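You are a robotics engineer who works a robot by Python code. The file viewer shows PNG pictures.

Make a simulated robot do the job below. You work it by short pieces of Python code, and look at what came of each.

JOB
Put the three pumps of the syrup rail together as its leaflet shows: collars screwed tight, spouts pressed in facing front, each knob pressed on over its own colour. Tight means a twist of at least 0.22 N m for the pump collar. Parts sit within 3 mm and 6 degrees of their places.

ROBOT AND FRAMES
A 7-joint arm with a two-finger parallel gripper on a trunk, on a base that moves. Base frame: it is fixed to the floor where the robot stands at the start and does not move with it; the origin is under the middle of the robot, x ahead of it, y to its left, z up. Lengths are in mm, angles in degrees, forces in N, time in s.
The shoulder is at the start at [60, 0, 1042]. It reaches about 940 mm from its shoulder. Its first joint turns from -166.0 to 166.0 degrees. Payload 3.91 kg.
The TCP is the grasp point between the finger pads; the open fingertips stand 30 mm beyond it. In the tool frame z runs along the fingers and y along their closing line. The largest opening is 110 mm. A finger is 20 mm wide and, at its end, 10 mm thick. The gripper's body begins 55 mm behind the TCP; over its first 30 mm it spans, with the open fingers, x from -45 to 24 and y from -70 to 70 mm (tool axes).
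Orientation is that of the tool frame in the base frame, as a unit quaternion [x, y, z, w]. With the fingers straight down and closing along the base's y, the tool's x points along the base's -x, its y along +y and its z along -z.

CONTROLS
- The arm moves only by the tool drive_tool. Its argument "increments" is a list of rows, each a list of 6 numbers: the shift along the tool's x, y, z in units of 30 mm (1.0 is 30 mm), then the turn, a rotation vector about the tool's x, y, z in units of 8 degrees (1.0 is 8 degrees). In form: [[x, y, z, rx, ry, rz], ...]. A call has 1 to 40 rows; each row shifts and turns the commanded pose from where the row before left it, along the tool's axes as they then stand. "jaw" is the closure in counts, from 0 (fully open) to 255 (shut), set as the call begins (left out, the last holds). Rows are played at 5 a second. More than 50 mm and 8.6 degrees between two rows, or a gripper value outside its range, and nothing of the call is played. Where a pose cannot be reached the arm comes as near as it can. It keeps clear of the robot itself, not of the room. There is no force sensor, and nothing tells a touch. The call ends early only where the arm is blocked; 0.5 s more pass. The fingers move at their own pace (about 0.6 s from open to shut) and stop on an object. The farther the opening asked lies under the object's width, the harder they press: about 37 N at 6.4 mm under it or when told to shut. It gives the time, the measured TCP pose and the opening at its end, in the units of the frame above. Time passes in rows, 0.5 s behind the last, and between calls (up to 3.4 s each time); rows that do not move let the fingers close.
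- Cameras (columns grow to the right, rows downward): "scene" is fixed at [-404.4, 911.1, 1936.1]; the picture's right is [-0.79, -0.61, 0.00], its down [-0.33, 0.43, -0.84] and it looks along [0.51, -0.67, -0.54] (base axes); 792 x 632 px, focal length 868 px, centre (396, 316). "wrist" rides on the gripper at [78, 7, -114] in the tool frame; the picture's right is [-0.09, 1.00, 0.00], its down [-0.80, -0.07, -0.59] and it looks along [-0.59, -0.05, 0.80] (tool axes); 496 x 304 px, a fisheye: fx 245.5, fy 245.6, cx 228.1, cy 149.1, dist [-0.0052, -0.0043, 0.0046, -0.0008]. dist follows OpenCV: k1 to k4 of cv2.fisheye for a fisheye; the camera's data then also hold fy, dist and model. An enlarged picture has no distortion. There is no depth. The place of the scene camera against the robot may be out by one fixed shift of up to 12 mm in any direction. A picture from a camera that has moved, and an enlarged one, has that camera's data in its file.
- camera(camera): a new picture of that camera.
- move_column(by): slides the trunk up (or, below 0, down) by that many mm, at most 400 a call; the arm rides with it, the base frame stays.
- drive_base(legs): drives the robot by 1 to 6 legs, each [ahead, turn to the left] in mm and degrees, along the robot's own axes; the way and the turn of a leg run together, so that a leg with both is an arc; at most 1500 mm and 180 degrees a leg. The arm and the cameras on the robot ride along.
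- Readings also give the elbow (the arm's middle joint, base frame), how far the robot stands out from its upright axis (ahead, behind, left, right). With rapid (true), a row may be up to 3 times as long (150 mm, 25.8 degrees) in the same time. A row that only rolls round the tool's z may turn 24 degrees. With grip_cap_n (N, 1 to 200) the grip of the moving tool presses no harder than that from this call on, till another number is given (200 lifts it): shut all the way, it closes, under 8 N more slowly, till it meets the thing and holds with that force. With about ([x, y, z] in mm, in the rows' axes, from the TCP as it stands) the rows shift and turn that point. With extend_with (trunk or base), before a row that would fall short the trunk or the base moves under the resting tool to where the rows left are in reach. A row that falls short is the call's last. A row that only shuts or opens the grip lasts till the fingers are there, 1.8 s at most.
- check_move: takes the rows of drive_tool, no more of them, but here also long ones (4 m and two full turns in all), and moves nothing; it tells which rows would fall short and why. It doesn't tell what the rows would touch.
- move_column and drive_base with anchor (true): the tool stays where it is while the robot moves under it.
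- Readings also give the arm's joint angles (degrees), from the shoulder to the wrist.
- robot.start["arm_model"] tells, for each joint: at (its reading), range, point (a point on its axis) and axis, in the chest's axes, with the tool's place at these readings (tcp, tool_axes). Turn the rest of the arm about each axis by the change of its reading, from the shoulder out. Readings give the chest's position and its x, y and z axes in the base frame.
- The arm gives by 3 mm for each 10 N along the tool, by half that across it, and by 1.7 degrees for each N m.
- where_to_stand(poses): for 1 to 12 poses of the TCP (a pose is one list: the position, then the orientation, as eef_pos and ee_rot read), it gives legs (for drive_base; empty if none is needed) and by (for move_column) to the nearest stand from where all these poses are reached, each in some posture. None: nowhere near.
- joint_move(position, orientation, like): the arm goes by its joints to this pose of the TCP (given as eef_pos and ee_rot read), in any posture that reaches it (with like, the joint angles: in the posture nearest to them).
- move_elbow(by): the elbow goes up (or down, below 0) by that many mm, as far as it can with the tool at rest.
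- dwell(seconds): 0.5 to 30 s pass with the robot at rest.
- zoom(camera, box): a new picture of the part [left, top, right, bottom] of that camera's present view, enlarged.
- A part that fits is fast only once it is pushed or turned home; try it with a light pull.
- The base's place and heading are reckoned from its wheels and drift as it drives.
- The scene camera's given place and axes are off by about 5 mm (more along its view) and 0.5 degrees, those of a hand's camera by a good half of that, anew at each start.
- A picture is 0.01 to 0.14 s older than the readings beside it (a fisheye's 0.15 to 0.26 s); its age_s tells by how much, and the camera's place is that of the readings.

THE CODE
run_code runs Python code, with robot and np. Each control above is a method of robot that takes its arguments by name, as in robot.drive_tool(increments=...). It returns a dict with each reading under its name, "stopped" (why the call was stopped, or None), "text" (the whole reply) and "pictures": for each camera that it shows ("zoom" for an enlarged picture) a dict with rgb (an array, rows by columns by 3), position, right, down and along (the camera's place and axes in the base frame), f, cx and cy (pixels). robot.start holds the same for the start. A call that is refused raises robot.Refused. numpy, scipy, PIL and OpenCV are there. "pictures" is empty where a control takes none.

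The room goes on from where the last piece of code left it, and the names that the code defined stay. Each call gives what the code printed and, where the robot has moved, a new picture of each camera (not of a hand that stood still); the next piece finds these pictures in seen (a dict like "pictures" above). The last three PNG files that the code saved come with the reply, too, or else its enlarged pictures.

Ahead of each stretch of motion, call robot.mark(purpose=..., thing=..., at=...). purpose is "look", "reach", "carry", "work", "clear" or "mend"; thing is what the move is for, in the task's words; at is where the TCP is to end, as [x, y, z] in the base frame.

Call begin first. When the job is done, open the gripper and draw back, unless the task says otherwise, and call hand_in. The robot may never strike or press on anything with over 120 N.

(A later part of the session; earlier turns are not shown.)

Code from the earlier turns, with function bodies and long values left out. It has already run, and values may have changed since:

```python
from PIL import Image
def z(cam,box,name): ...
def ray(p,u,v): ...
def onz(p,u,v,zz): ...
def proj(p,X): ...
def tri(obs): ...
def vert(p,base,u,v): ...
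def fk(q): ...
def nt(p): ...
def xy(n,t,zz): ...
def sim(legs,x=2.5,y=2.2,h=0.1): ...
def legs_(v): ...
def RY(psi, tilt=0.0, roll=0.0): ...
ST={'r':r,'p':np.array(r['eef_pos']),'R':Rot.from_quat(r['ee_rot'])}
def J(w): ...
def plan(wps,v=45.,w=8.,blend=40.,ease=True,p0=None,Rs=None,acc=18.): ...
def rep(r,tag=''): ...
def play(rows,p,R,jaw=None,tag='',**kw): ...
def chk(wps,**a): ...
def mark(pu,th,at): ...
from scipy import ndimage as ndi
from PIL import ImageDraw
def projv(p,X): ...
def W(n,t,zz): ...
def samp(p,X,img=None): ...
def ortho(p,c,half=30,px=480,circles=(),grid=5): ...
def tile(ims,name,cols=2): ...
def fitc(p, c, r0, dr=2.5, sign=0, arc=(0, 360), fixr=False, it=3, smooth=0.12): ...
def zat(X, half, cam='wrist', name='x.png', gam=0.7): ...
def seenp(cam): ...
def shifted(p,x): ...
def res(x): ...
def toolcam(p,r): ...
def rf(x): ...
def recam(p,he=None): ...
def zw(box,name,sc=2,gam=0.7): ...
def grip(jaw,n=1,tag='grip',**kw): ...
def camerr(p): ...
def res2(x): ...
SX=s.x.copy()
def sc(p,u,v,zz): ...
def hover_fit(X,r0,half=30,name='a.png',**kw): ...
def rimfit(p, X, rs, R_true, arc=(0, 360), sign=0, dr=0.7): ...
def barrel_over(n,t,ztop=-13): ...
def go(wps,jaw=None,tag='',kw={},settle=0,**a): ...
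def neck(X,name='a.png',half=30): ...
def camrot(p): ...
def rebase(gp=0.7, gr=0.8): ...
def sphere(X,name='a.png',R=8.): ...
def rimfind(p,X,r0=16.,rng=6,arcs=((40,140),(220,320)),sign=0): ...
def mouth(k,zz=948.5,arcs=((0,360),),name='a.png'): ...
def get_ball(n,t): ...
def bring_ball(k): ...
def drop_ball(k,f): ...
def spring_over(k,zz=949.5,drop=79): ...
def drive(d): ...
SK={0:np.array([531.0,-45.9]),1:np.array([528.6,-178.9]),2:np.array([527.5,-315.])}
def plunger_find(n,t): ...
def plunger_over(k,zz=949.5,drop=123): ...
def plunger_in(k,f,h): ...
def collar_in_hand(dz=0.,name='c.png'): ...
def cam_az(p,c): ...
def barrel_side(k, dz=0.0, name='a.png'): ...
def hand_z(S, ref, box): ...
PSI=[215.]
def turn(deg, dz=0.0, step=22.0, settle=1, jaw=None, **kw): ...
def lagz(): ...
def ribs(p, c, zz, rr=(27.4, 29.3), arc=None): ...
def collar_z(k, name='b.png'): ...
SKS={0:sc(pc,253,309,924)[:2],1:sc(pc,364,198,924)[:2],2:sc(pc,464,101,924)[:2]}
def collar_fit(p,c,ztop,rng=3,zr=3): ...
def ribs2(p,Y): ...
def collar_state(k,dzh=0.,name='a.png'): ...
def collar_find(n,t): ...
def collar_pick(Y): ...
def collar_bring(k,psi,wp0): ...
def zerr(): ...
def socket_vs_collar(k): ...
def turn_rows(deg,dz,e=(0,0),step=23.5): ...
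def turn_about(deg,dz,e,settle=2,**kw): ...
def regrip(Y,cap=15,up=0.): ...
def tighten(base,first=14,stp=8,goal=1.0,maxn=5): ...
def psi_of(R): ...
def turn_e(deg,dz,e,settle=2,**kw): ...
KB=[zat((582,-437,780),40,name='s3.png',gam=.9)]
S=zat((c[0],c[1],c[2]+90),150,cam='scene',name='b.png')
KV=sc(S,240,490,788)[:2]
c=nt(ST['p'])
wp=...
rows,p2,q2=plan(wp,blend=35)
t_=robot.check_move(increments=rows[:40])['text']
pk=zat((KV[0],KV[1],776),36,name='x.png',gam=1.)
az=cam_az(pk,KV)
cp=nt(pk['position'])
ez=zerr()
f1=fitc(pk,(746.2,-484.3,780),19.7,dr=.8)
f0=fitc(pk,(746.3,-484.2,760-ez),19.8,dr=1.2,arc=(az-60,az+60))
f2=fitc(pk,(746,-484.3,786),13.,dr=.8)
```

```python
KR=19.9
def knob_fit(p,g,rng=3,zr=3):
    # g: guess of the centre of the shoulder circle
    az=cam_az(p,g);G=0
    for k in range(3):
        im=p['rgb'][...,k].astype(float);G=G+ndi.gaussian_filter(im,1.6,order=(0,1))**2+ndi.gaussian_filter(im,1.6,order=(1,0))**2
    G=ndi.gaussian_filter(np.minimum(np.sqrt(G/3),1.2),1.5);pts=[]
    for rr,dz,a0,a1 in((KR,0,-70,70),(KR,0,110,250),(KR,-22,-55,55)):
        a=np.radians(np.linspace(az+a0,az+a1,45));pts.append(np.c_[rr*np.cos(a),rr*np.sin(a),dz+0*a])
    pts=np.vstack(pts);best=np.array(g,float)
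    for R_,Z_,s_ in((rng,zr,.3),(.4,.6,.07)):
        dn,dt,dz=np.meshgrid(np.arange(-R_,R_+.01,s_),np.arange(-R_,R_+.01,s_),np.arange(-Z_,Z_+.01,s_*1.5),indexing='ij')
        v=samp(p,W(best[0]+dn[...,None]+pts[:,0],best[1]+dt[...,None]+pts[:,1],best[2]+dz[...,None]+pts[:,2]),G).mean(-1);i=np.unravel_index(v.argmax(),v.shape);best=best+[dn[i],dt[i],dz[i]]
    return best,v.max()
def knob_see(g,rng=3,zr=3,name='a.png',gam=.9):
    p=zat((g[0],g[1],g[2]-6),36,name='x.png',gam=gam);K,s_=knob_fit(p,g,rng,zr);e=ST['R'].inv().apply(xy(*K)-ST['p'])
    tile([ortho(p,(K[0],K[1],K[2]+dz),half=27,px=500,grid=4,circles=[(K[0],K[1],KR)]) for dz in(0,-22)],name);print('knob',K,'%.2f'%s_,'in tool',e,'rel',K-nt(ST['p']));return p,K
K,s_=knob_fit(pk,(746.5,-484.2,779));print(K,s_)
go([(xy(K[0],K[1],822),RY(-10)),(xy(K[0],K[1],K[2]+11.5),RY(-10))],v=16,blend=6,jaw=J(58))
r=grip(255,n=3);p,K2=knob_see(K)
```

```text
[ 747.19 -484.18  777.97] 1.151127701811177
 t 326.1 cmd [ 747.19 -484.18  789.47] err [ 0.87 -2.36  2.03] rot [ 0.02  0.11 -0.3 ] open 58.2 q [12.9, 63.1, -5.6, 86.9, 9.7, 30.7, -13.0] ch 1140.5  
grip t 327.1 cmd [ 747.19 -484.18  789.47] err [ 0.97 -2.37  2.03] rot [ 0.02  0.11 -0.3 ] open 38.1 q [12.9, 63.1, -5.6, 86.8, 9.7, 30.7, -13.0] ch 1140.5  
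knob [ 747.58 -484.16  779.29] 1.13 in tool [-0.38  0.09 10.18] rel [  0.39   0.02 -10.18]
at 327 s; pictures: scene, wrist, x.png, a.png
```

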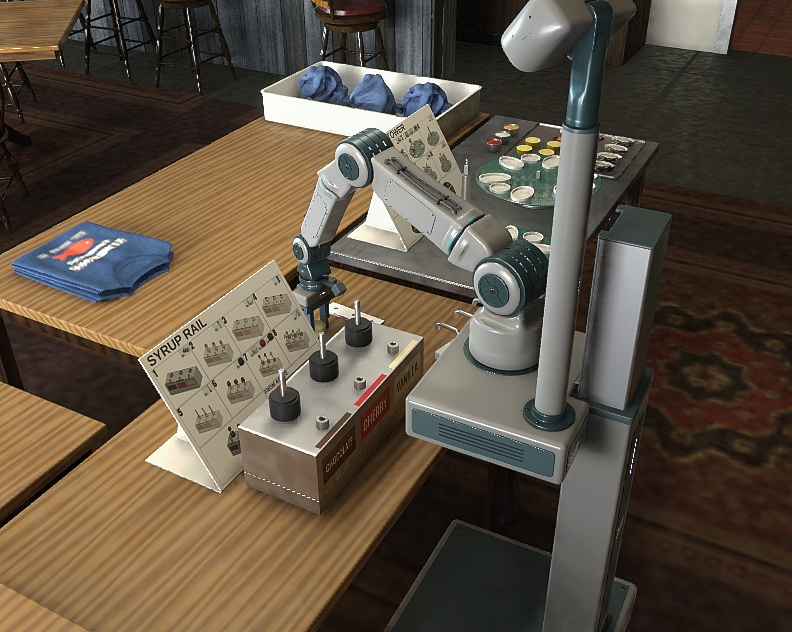

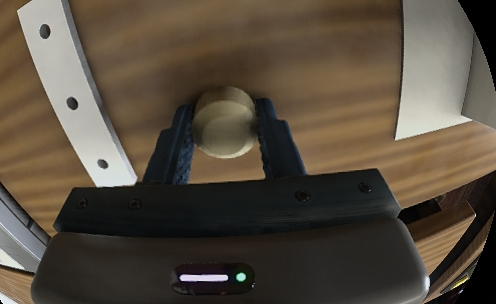

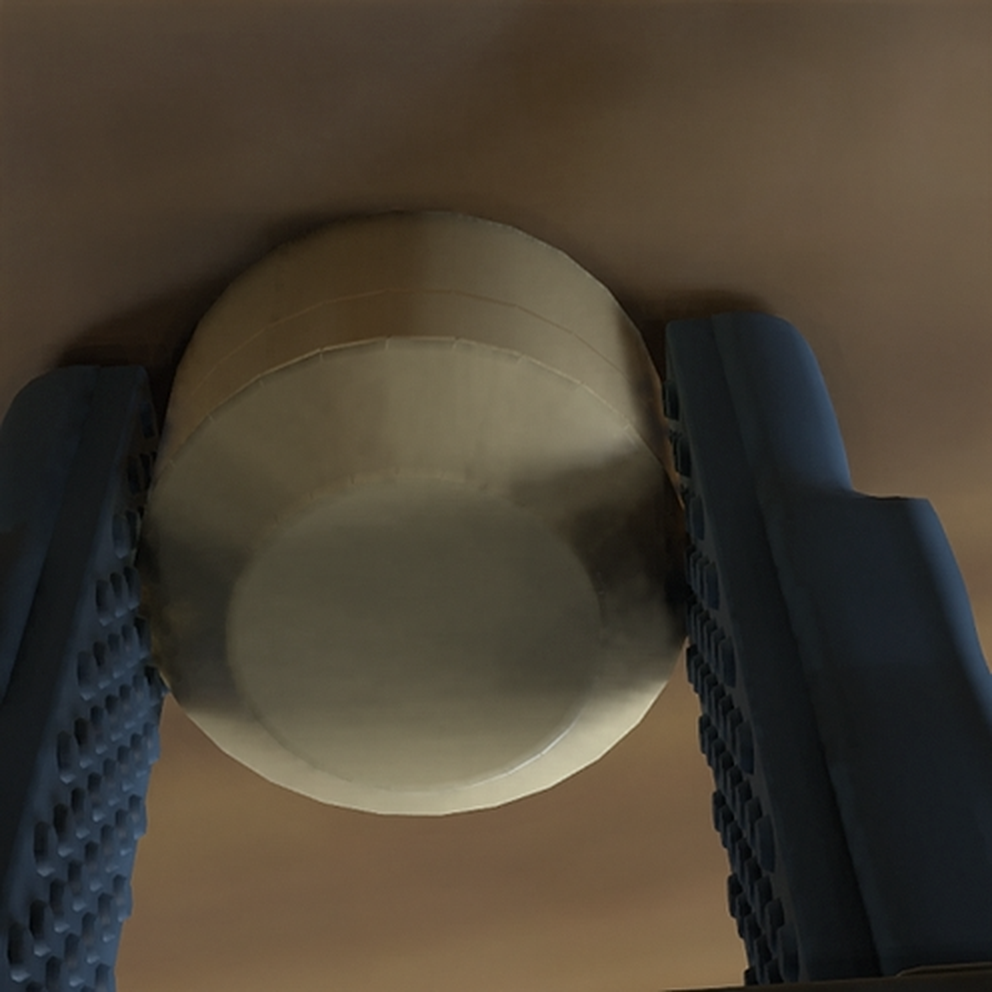

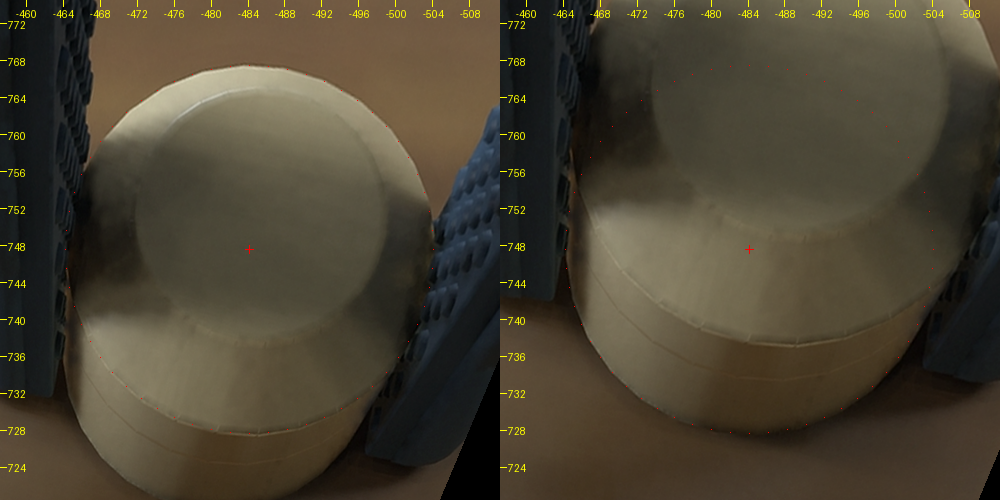

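```python
EK=np.array([-.38,.09,10.18])
mark('carry','vanilla knob',xy(528.5,-314,1030))
wp=[(xy(K[0],K[1],900),RY(-10)),(xy(620,-400,1110),RY(-3)),(xy(528.3,-314,1125),RY(0)),(xy(528.3,-314,1104),RY(0),10)]
rows,p2,q2=plan(wp,blend=45);t_=robot.check_move(increments=rows[:40])['text'];print(len(rows),t_);assert 'every row' in t_
r=go(wp,blend=45,settle=3);PSI[0]=0;ez=zerr();print(ez)
p,K2=knob_see(nt(ST['p'])+[.4,0,-10.2],rng=1.5,zr=1.5,name='c.png')
pr=zat((528.5,-314,985),34,name='x.png',gam=.8)
tile([ortho(pr,(528.5,-314,1011-ez),half=12,px=500,grid=2),ortho(pr,(528.5,-314,955-ez),half=30,px=500,grid=4)],'a.png')
```

```text
15 every row is in reach
 t 330.8 cmd [ 528.3 -314.  1104. ] err [ 0.71 -0.12  1.1 ] rot [-0.34  0.03 -0.32] open 38.1 q [-6.9, 0.6, -4.7, 132.4, -0.5, 47.1, 3.3] ch 1142.4  
1.7022666082805245
knob [ 528.58 -314.05 1093.99] 1.14 in tool [-0.28 -0.05 10.01] rel [  0.28  -0.05 -10.01]
at 331 s; pictures: scene, wrist, c.png, x.png, a.png
```

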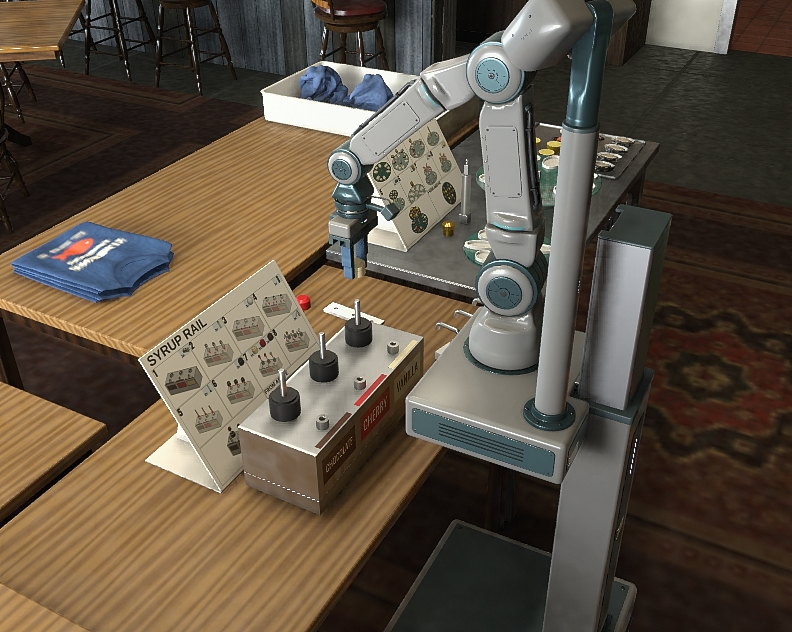

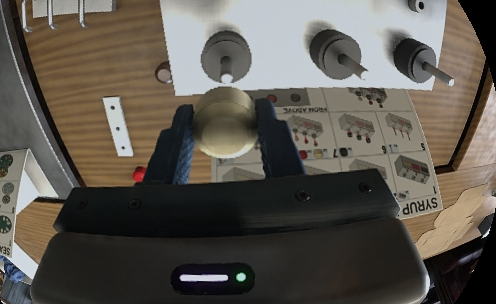

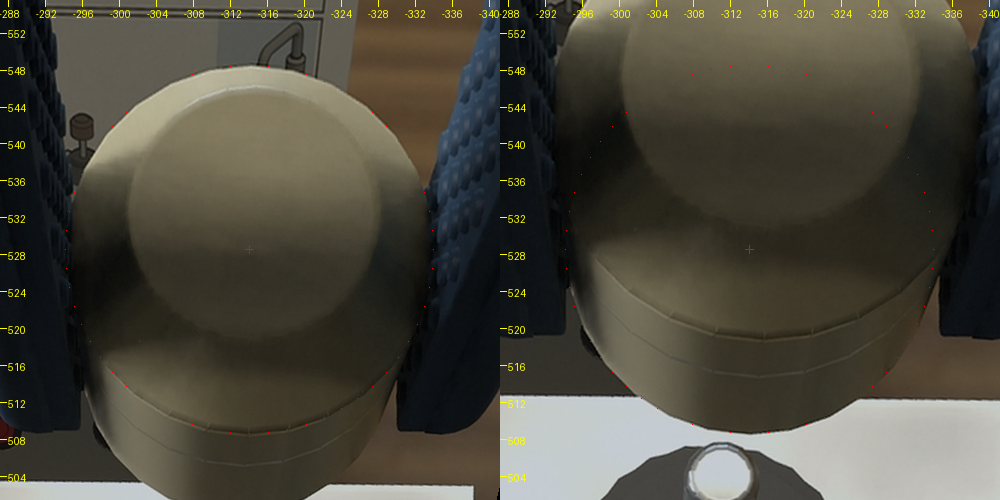

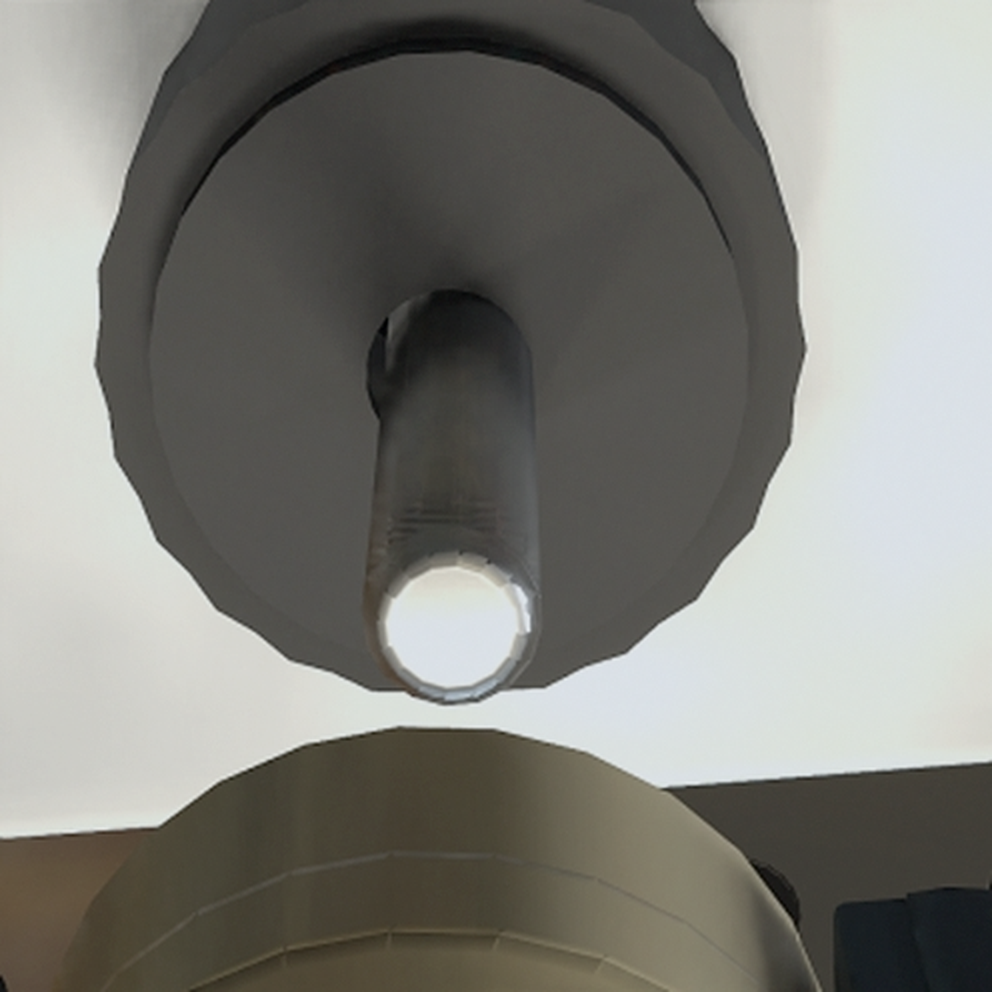

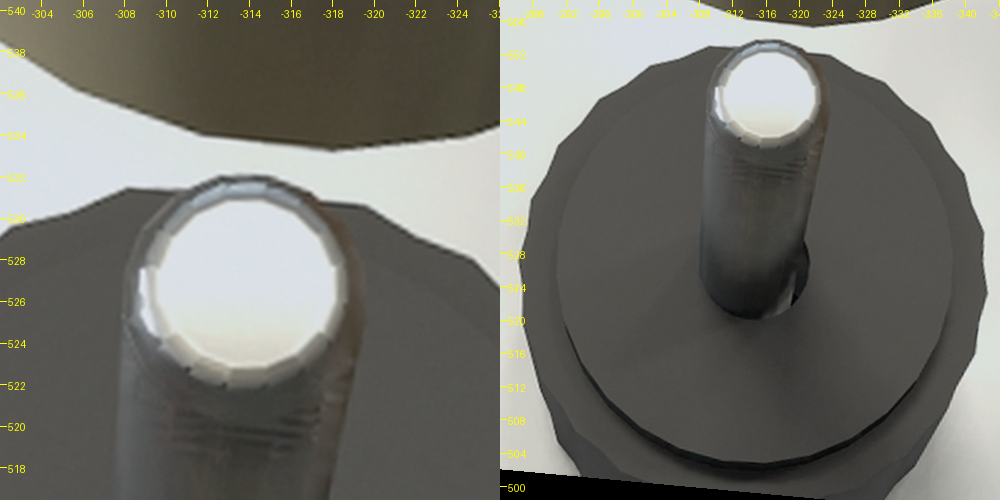

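```python
def rod_see(k,g=None,name='a.png',H=56.3):
    ez=zerr();g=SK[k] if g is None else g
    p=zat((g[0],g[1],965),42,name='x.png',gam=.7);Y,s_=collar_fit(p,g,954.6-ez)
    zt=Y[2]+H;f=rimfind(p,(Y[0],Y[1],zt),(4.3,),rng=3,arcs=((0,360),));f=fitc(p,(f[0],f[1],zt),4.3,dr=.5)
    tile([ortho(p,(Y[0],Y[1],zt),half=12,px=500,grid=2,circles=[f[:3]]),ortho(p,Y,half=32,px=500,grid=4,circles=[(Y[0],Y[1],6.58),(Y[0],Y[1],23.65)])],name)
    print('ez %.2f'%ez,'collar',Y,'%.2f'%s_,'rod tip',f);return p,Y,f
pr,YC,RT=rod_see(2)
ims=[]
for k in range(3):
    S=shifted(zat((SKS[k][0],SKS[k][1],985),48,cam='scene',name='b.png'),SX);az=cam_az(S,SKS[k])
    im=Image.fromarray(S['rgb']);d=ImageDraw.Draw(im)
    for zz,rr in((1011,4.3),(954.6,23.65)):
        for a in np.arange(0,360,10): d.point(tuple(proj(S,xy(SKS[k][0]+rr*np.cos(np.radians(a)),SKS[k][1]+rr*np.sin(np.radians(a)),zz))),fill='red')
    ims.append(im.crop((196,0,596,632)))
tile(ims,'b.png',cols=3);print(SKS)
```

```text
ez 1.70 collar [ 526.1  -314.5   955.45] 1.12 rod tip [ 526.61 -313.61    4.61    0.77]
{0: array([528.67, -44.1 ]), 1: array([ 529.29, -180.96]), 2: array([ 527.95, -316.47])}
at 331 s; pictures: x.png, a.png, b.png
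```

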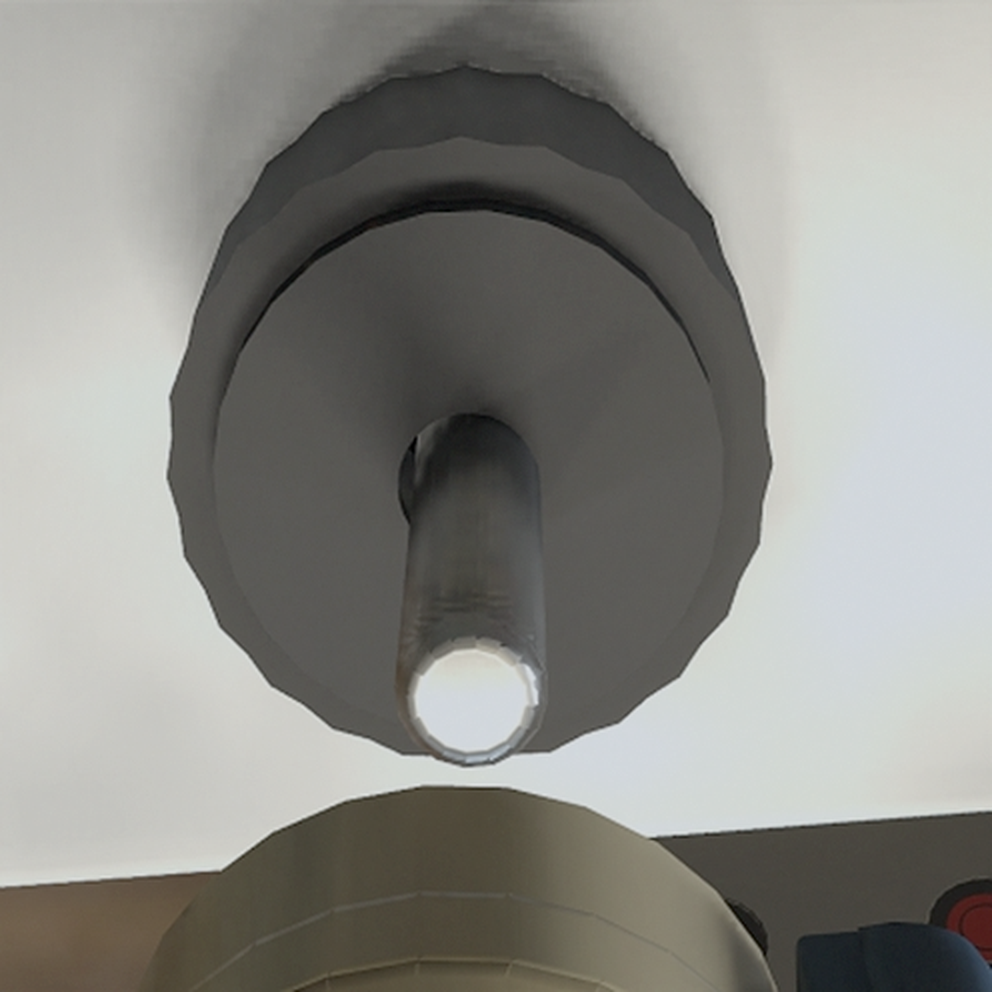

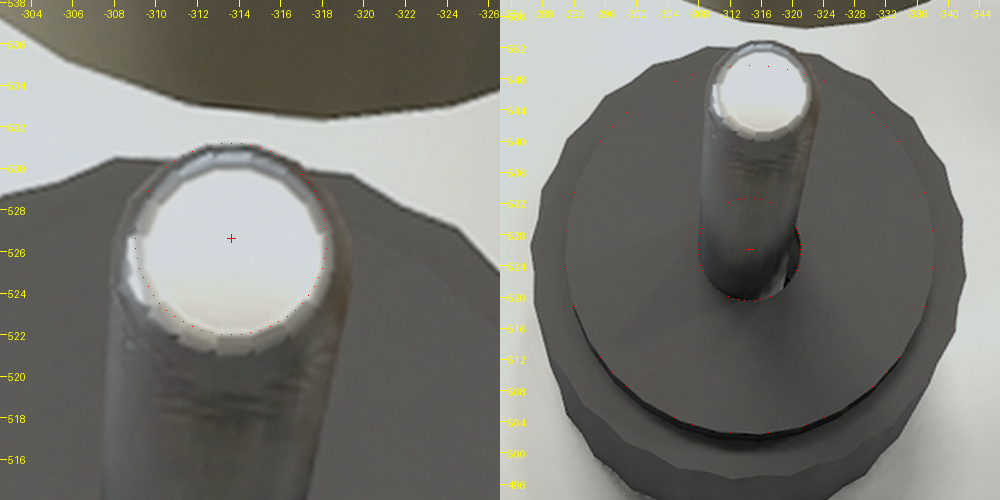

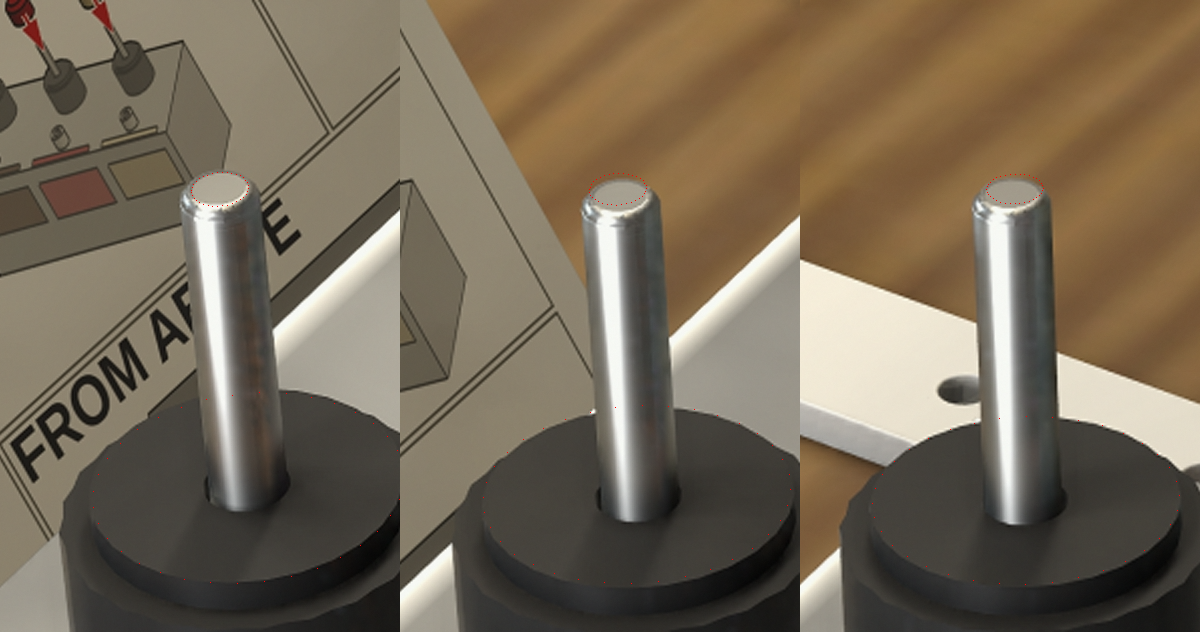

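```python
r=go([(xy(526.8,-313.65,1080),None,20),(xy(526.8,-313.65,1045),None,14)],blend=8,settle=3);ez=zerr()
p,K2=knob_see(nt(ST['p'])+[.3,0,-10.1],rng=1,zr=1,name='c.png')
def collar_under(g,name='a.png'):
    ez=zerr();p=zat((g[0],g[1],950),40,name='x.png',gam=.7);az=cam_az(p,g);zt=954.6-ez;o=[]
    for rr,dz,A in((23.65,0,85),(6.58,0,70),(28.25,-42,55)):
        f=rimfind(p,(g[0],g[1],zt+dz),(rr,),rng=2.5,arcs=((az-A,az+A),));o.append(fitc(p,(f[0],f[1],zt+dz),rr,dr=.6,arc=(az-A,az+A),fixr=True))
    Y,s_=collar_fit(p,g,zt)
    tile([ortho(p,(g[0],g[1],zt),half=32,px=600,grid=4,circles=[o[0][:3],o[1][:3]])],name);print('ez %.2f'%ez,o,'free fit',Y);return p,o
pc_,o=collar_under((526.8,-314.6))
```

```text
t 332.5 cmd [ 526.8  -313.65 1045.  ] err [ 1.57 -0.06  2.8 ] rot [-0.34  0.03 -0.32] open 38.1 q [-6.6, 7.5, -4.5, 136.7, 0.3, 35.9, 2.7] ch 1142.4  
knob [ 526.95 -313.66 1035.38] 1.11 in tool [-0.15 -0.01  9.62] rel [ 0.15 -0.01 -9.62]
ez 2.61 [array([ 525.85, -315.21,   23.65,    1.  ]), array([ 526.03, -315.19,    6.58,    0.91]), array([ 525.38, -315.3 ,   28.25,    0.58])] free fit [ 525.2  -315.1   954.54]
at 333 s; pictures: scene, wrist, c.png, x.png, a.png
```

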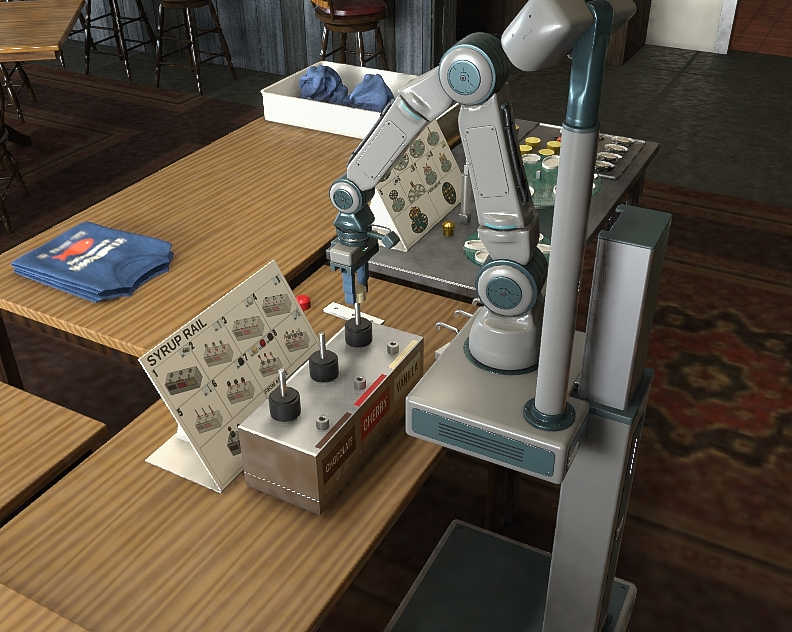

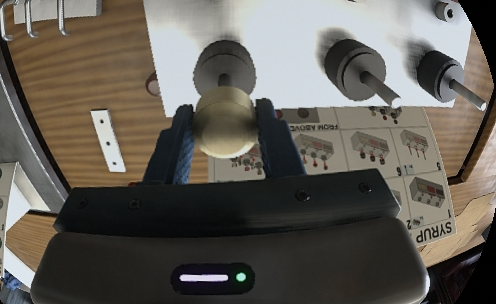

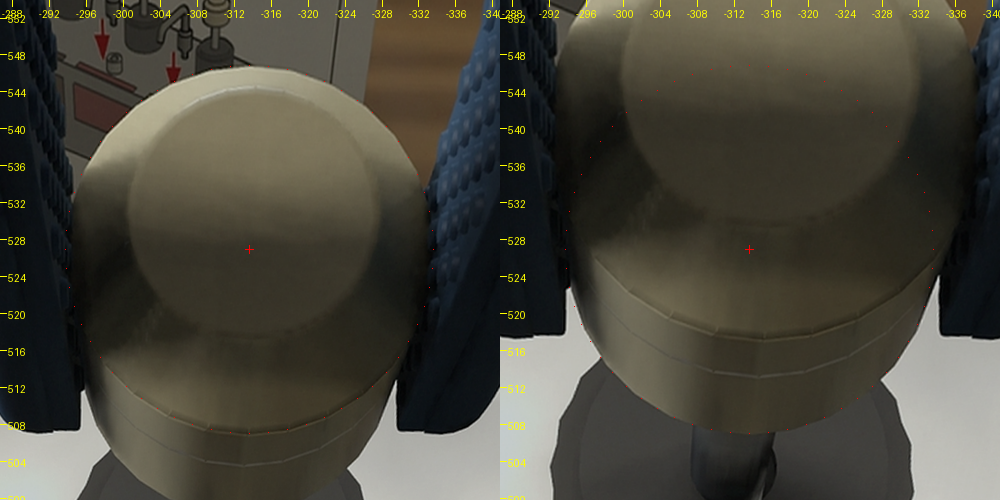

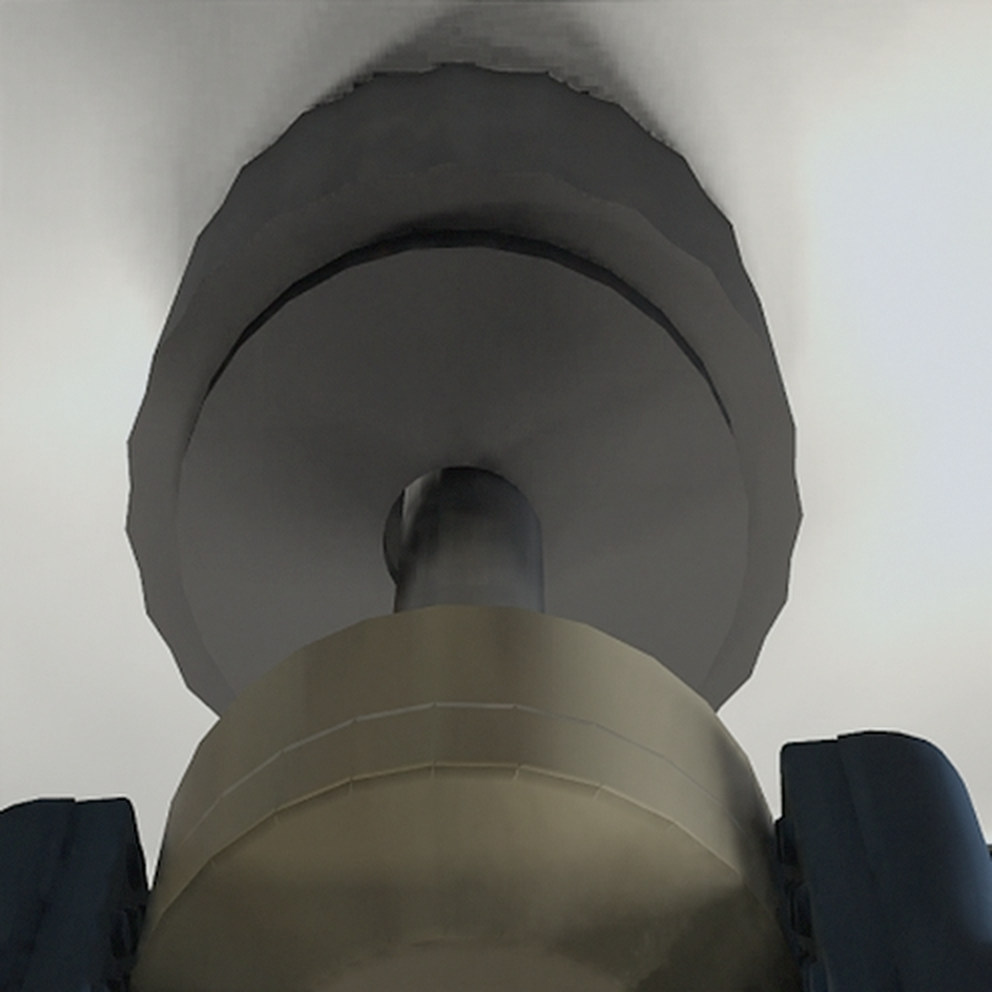

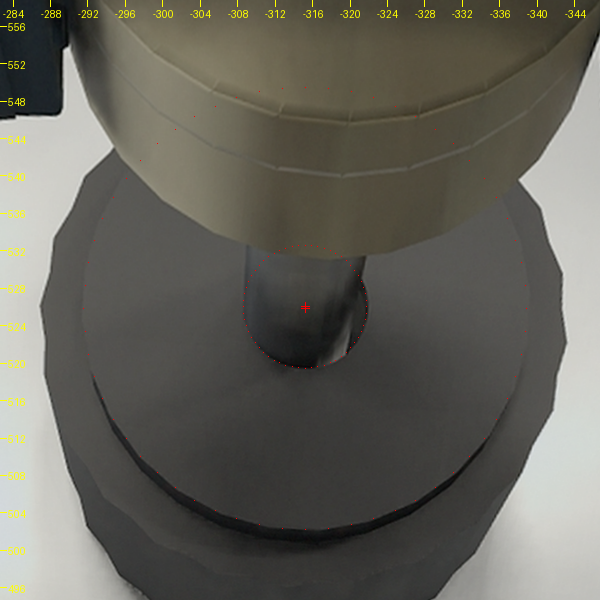

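```python
ez0=zerr()
r=go([(xy(525.8,-314.25,1043),None,3),(xy(525.8,-314.25,1033),None,3)],blend=1,settle=1);print(ez0,np.array(lagz()))
def side(k,zc=1000,half=55,name='b.png'): return shifted(zat((SKS[k][0],SKS[k][1],zc),half,cam='scene',name=name),SX)
S1=side(2)
```

```text
t 333.8 cmd [ 525.8  -314.25 1033.  ] err [ 0.69 -0.97  2.2 ] rot [-0.33  0.14 -0.32] open 38.1 q [-6.3, 9.0, -4.6, 137.7, 0.6, 33.3, 2.1] ch 1142.4  
2.60956853198104 [-0.32 -0.18  2.2   2.32]
at 334 s; pictures: scene, wrist, b.png
```

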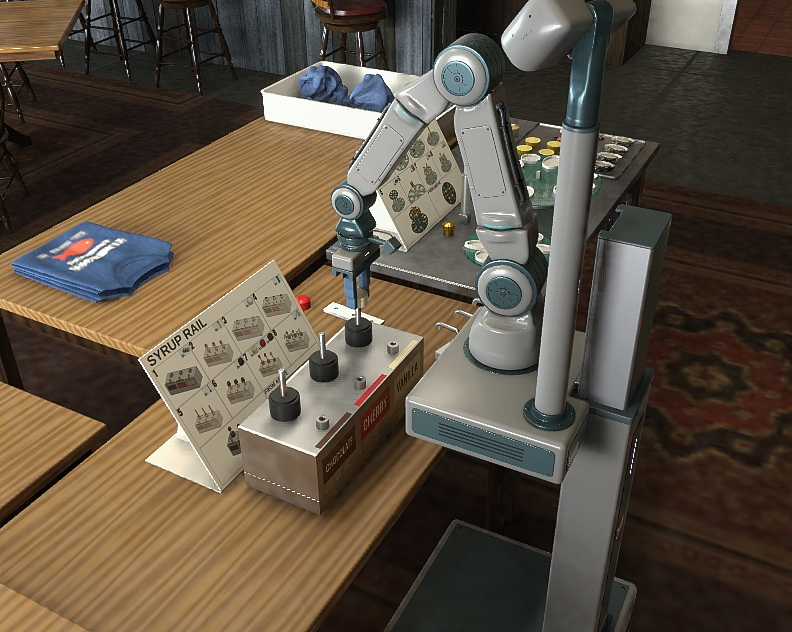

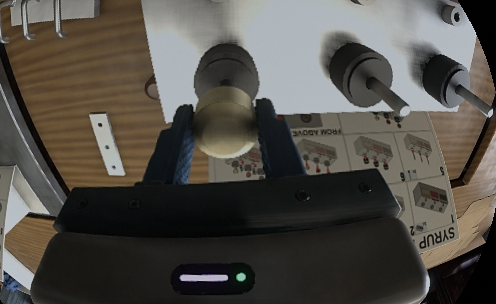

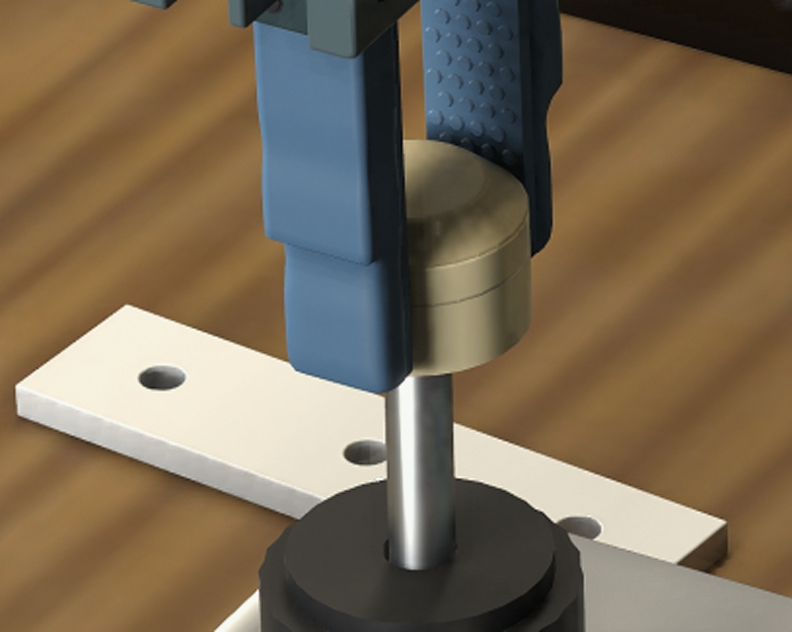

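```python
def hz_rel(g):
    # height of the hand over the collar, by the collar's apparent size/place
    p=zat((g[0],g[1],950),40,name='x.png',gam=.7);return p
def knob_z(k,name='b.png'):
    S=side(k,name=name);g=S['rgb'].astype(float);az=cam_az(S,SKS[k]);return S
mark('work','vanilla knob',xy(525.8,-314.25,1020))
for zc in (1026,1020):
    r=go([(xy(525.8,-314.25,zc),None,3)],settle=1);l=np.array(lagz());print(zc,l,'F≈%.0f'%((l[2:].mean()-2.4)/.3),'hand z %.1f'%(zc+l[2:].mean()))
p,K2=knob_see(nt(ST['p'])+[.3,0,-9],rng=1.5,zr=3,name='c.png');S2=side(2)
```

```text
t 334.8 cmd [ 525.8  -314.25 1026.  ] err [ 1.48 -0.49  3.1 ] rot [-0.34  0.03 -0.32] open 38.1 q [-6.3, 10.0, -4.5, 138.0, 0.7, 32.1, 2.1] ch 1142.4  
1026 [-0.32 -0.25  3.1   2.86] F≈2 hand z 1029.0
 t 335.4 cmd [ 525.8  -314.25 1020.  ] err [ 1.71 -0.33  8.9 ] rot [-0.12 -0.1  -0.21] open 38.1 q [-5.9, 10.2, -4.3, 137.9, 1.3, 31.9, 1.3] ch 1142.5  
1020 [-0.21 -0.15  8.9   7.78] F≈20 hand z 1028.3
knob [ 526.05 -314.23 1010.17] 1.11 in tool [-0.25  0.02  9.83] rel [ 0.25  0.02 -9.83]
at 335 s; pictures: scene, wrist, x.png, c.png, b.png
```

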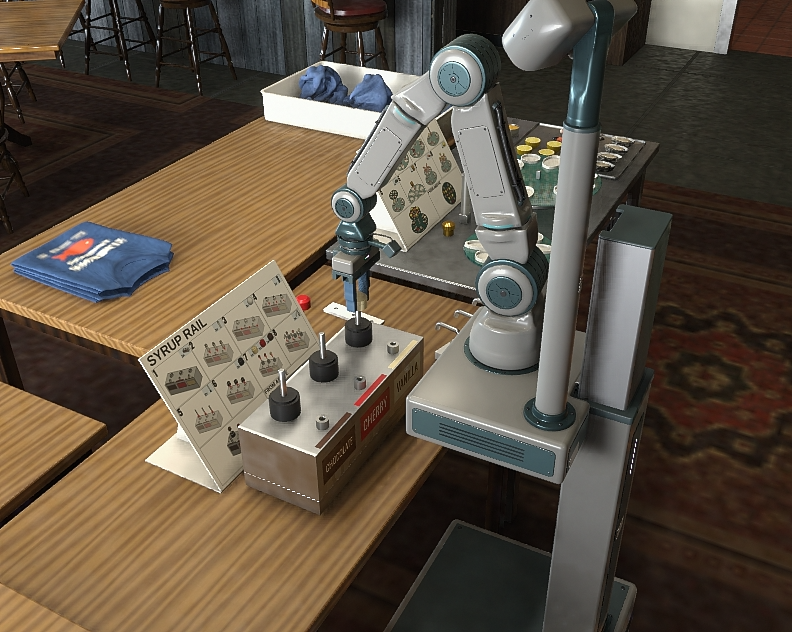

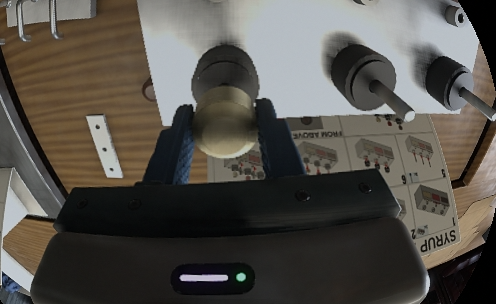

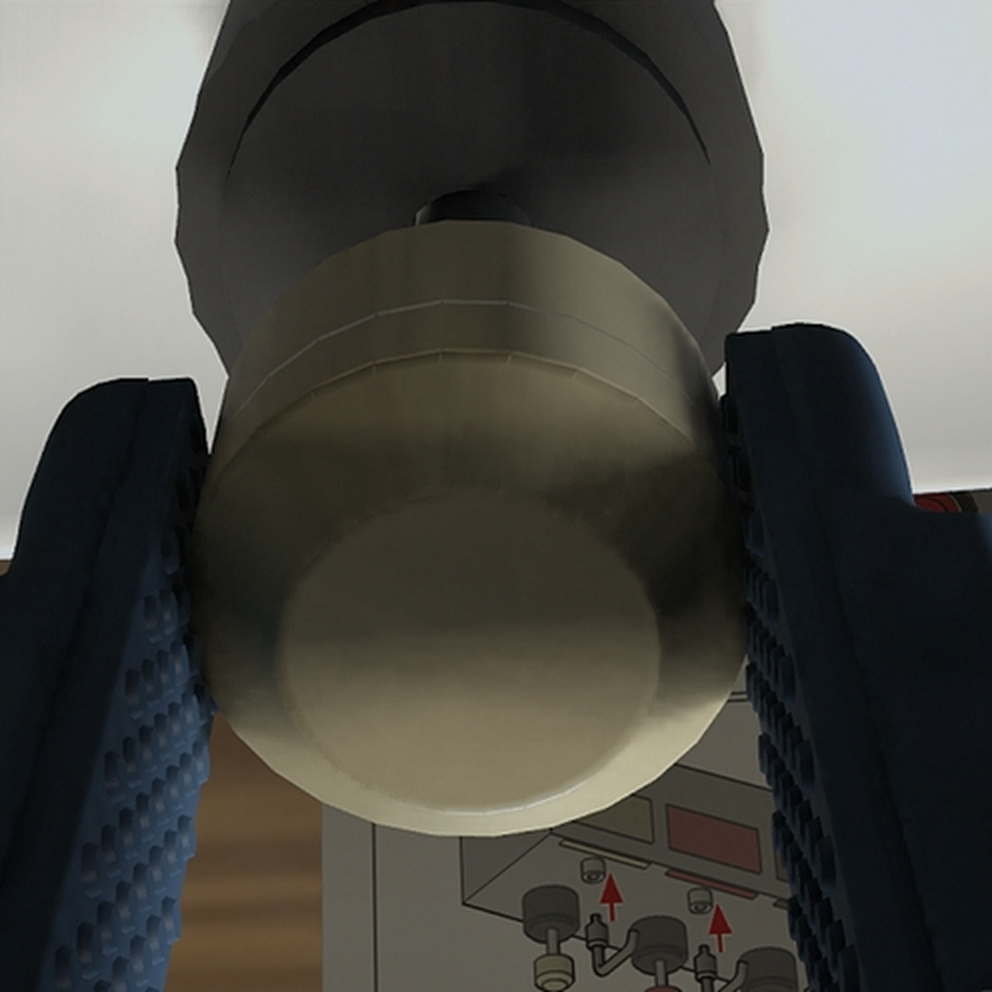

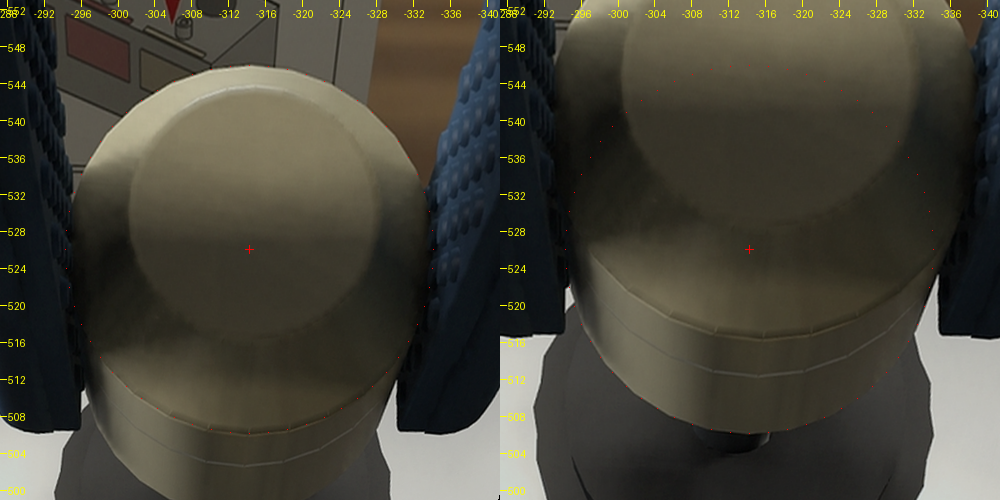

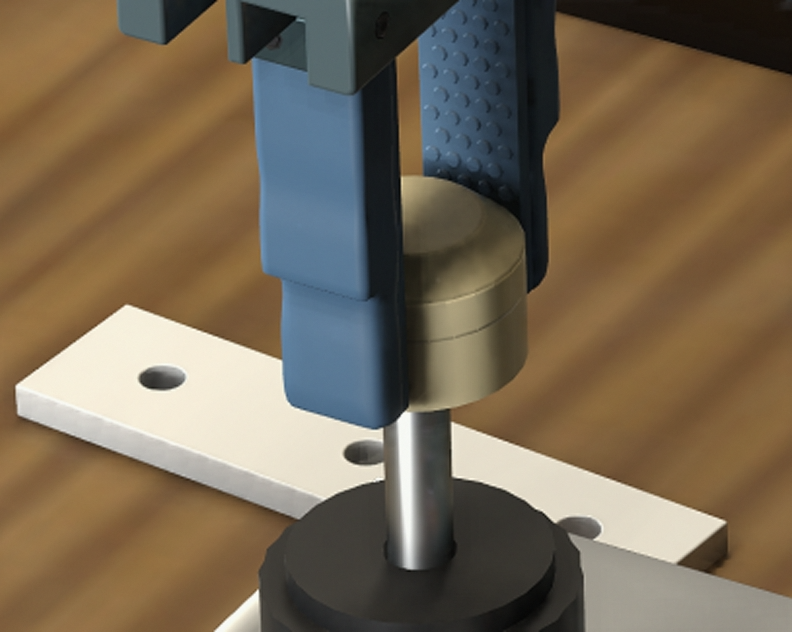

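```python
def shift_between(Sa,Sb,box):
    import cv2
    a=Sa['rgb'][box[1]:box[3],box[0]:box[2]].astype(np.float32);m=60
    b=Sb['rgb'][max(box[1]-m,0):box[3]+m,box[0]-15:box[2]+15].astype(np.float32);res=cv2.matchTemplate(b,a,cv2.TM_SQDIFF);j,i=np.unravel_index(res.argmin(),res.shape)
    dj=(res[j-1,i]-res[j+1,i])/(2*(res[j-1,i]-2*res[j,i]+res[j+1,i])) if 0<j<res.shape[0]-1 else 0
    dv=j+dj+max(box[1]-m,0)-box[1];X=Sa['_X'] if '_X' in Sa else xy(528,-316,1000);pm=proj(Sa,X)[1]-proj(Sa,X+[0,0,1])[1]
    return i-15,-dv/pm
r=go([(xy(525.8,-314.25,1015),None,2.5)],settle=1);l=np.array(lagz());print(l,'F≈%.0f'%((l[2:].mean()-2.4)/.3),'hand z %.1f'%(1015+l[2:].mean()))
S3=side(2);print('knob moved',shift_between(S2,S3,(425,240,515,380)),'finger',shift_between(S2,S3,(290,260,400,400)),'S1->S2',shift_between(S2,S1,(425,240,515,380)))
```

```text
t 336.1 cmd [ 525.8  -314.25 1015.  ] err [ 1.73 -0.23 13.8 ] rot [-0.02 -0.23 -0.21] open 38.1 q [-5.7, 10.3, -4.2, 137.8, 1.5, 31.8, 1.0] ch 1142.7  
[-0.21 -0.08 13.8  13.57] F≈38 hand z 1028.7
knob moved (np.int64(0), np.float64(-0.09758505149733543)) finger (np.int64(0), np.float64(0.018236747624583733)) S1->S2 (np.int64(3), np.float64(7.4595377712976365))
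at 336 s; pictures: scene, wrist, b.png
```

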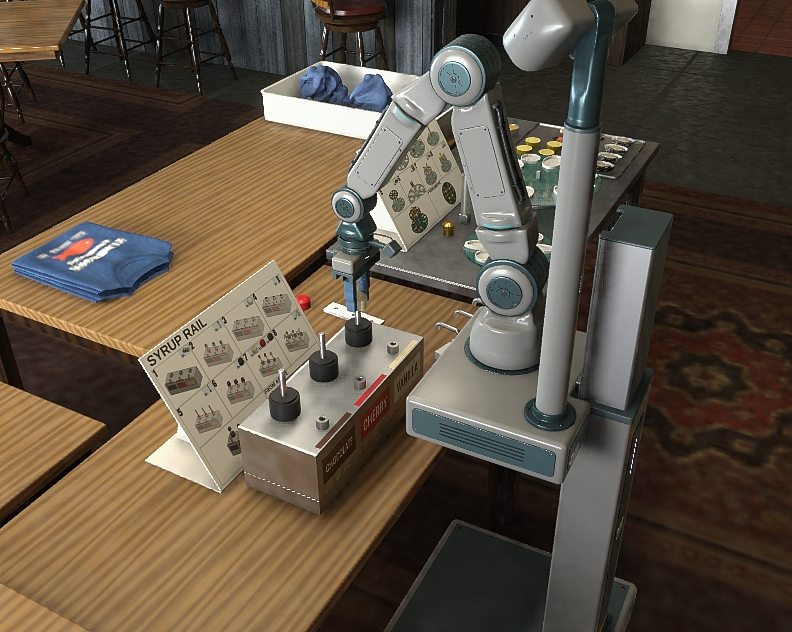

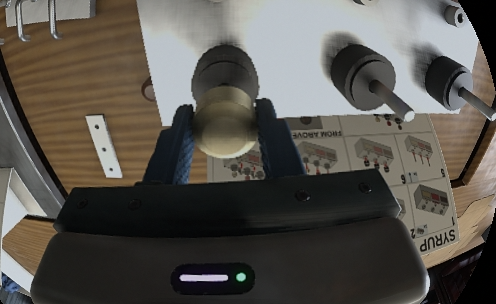

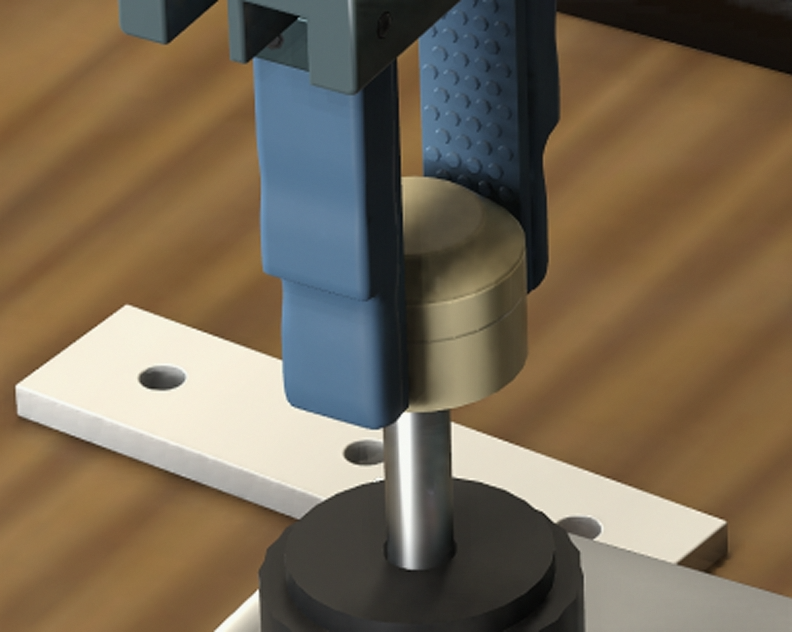

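```python
r=go([(xy(525.8,-314.25,1028.3),None,5)],settle=1);l=np.array(lagz());print(l,'F≈%.0f'%((l[2:].mean()-2.4)/.3),'hand z %.1f'%(1028.3+l[2:].mean()))
S4=side(2);print('knob moved',shift_between(S3,S4,(425,240,515,380)),'finger',shift_between(S3,S4,(290,260,400,400)))
```

```text
t 337.1 cmd [ 525.8  -314.25 1028.3 ] err [ 0.81 -0.28  2.2 ] rot [-0.24 -0.1  -0.32] open 38.1 q [-6.3, 9.7, -4.4, 137.9, 0.9, 32.4, 2.0] ch 1141.7  
[-0.32 -0.22  2.2   1.51] F≈-2 hand z 1030.2
knob moved (np.int64(-2), np.float64(1.6433167426470434)) finger (np.int64(-3), np.float64(1.4607648640699902))
at 337 s; pictures: scene, wrist, b.png
```

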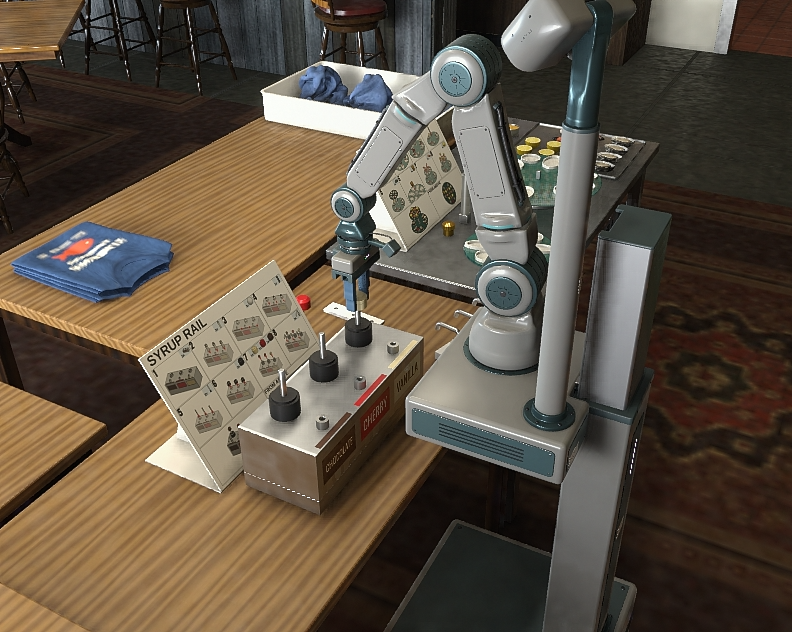

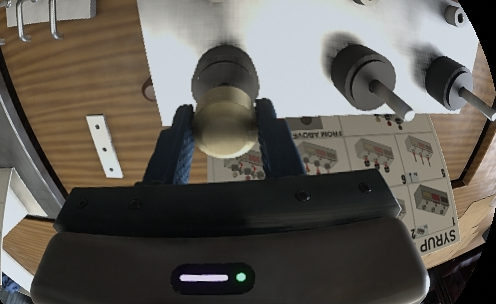

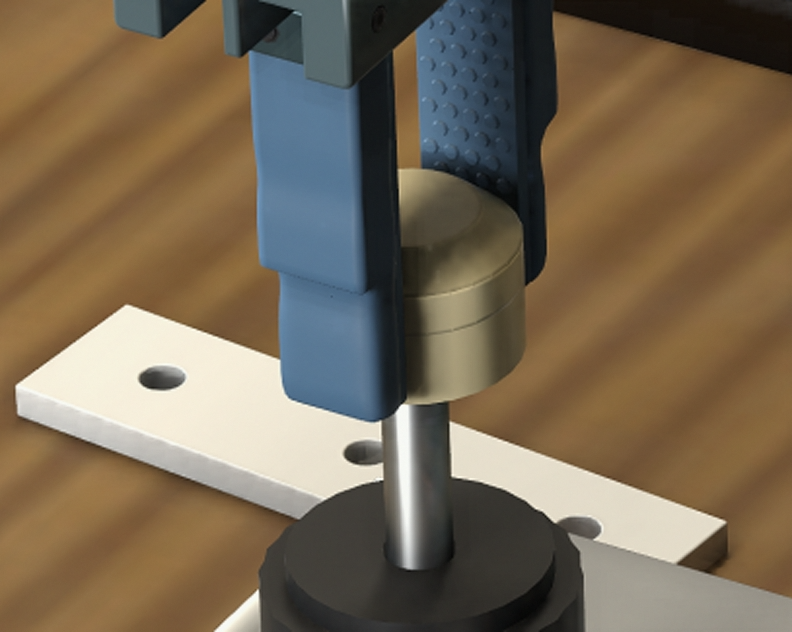

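```python
def avgshots(X,half,cam,n=6):
    ps=[zat(X,half,cam=cam,name='x.png') for i in range(n)];A=np.array([q['rgb'].astype(float) for q in ps]);print(cam,'noise',A.std(0).mean());q=dict(ps[0]);q['avg']=A.mean(0);return q
R4=avgshots((SKS[2][0],SKS[2][1],972),22,'scene')
W4=avgshots((526,-314.5,956),14,'wrist')
def enh(a,s=12,k=8):
    g=a.mean(2);d=g-ndi.gaussian_filter1d(g,s*3,axis=0);return Image.fromarray(np.clip(128+k*ndi.gaussian_filter(d,1.5),0,255).astype('uint8')).convert('RGB')
tile([Image.fromarray(R4['avg'].astype('uint8')),enh(R4['avg'])],'a.png')
tile([enh(S3['rgb'].astype(float)).crop((340,380,500,600)).resize((480,660)),enh(S4['rgb'].astype(float)).crop((338,380,498,600)).resize((480,660))],'b.png')
```

```text
scene noise 0.6636485485954027
wrist noise 2.952420619572151
at 337 s; pictures: x.png, a.png, b.png
```

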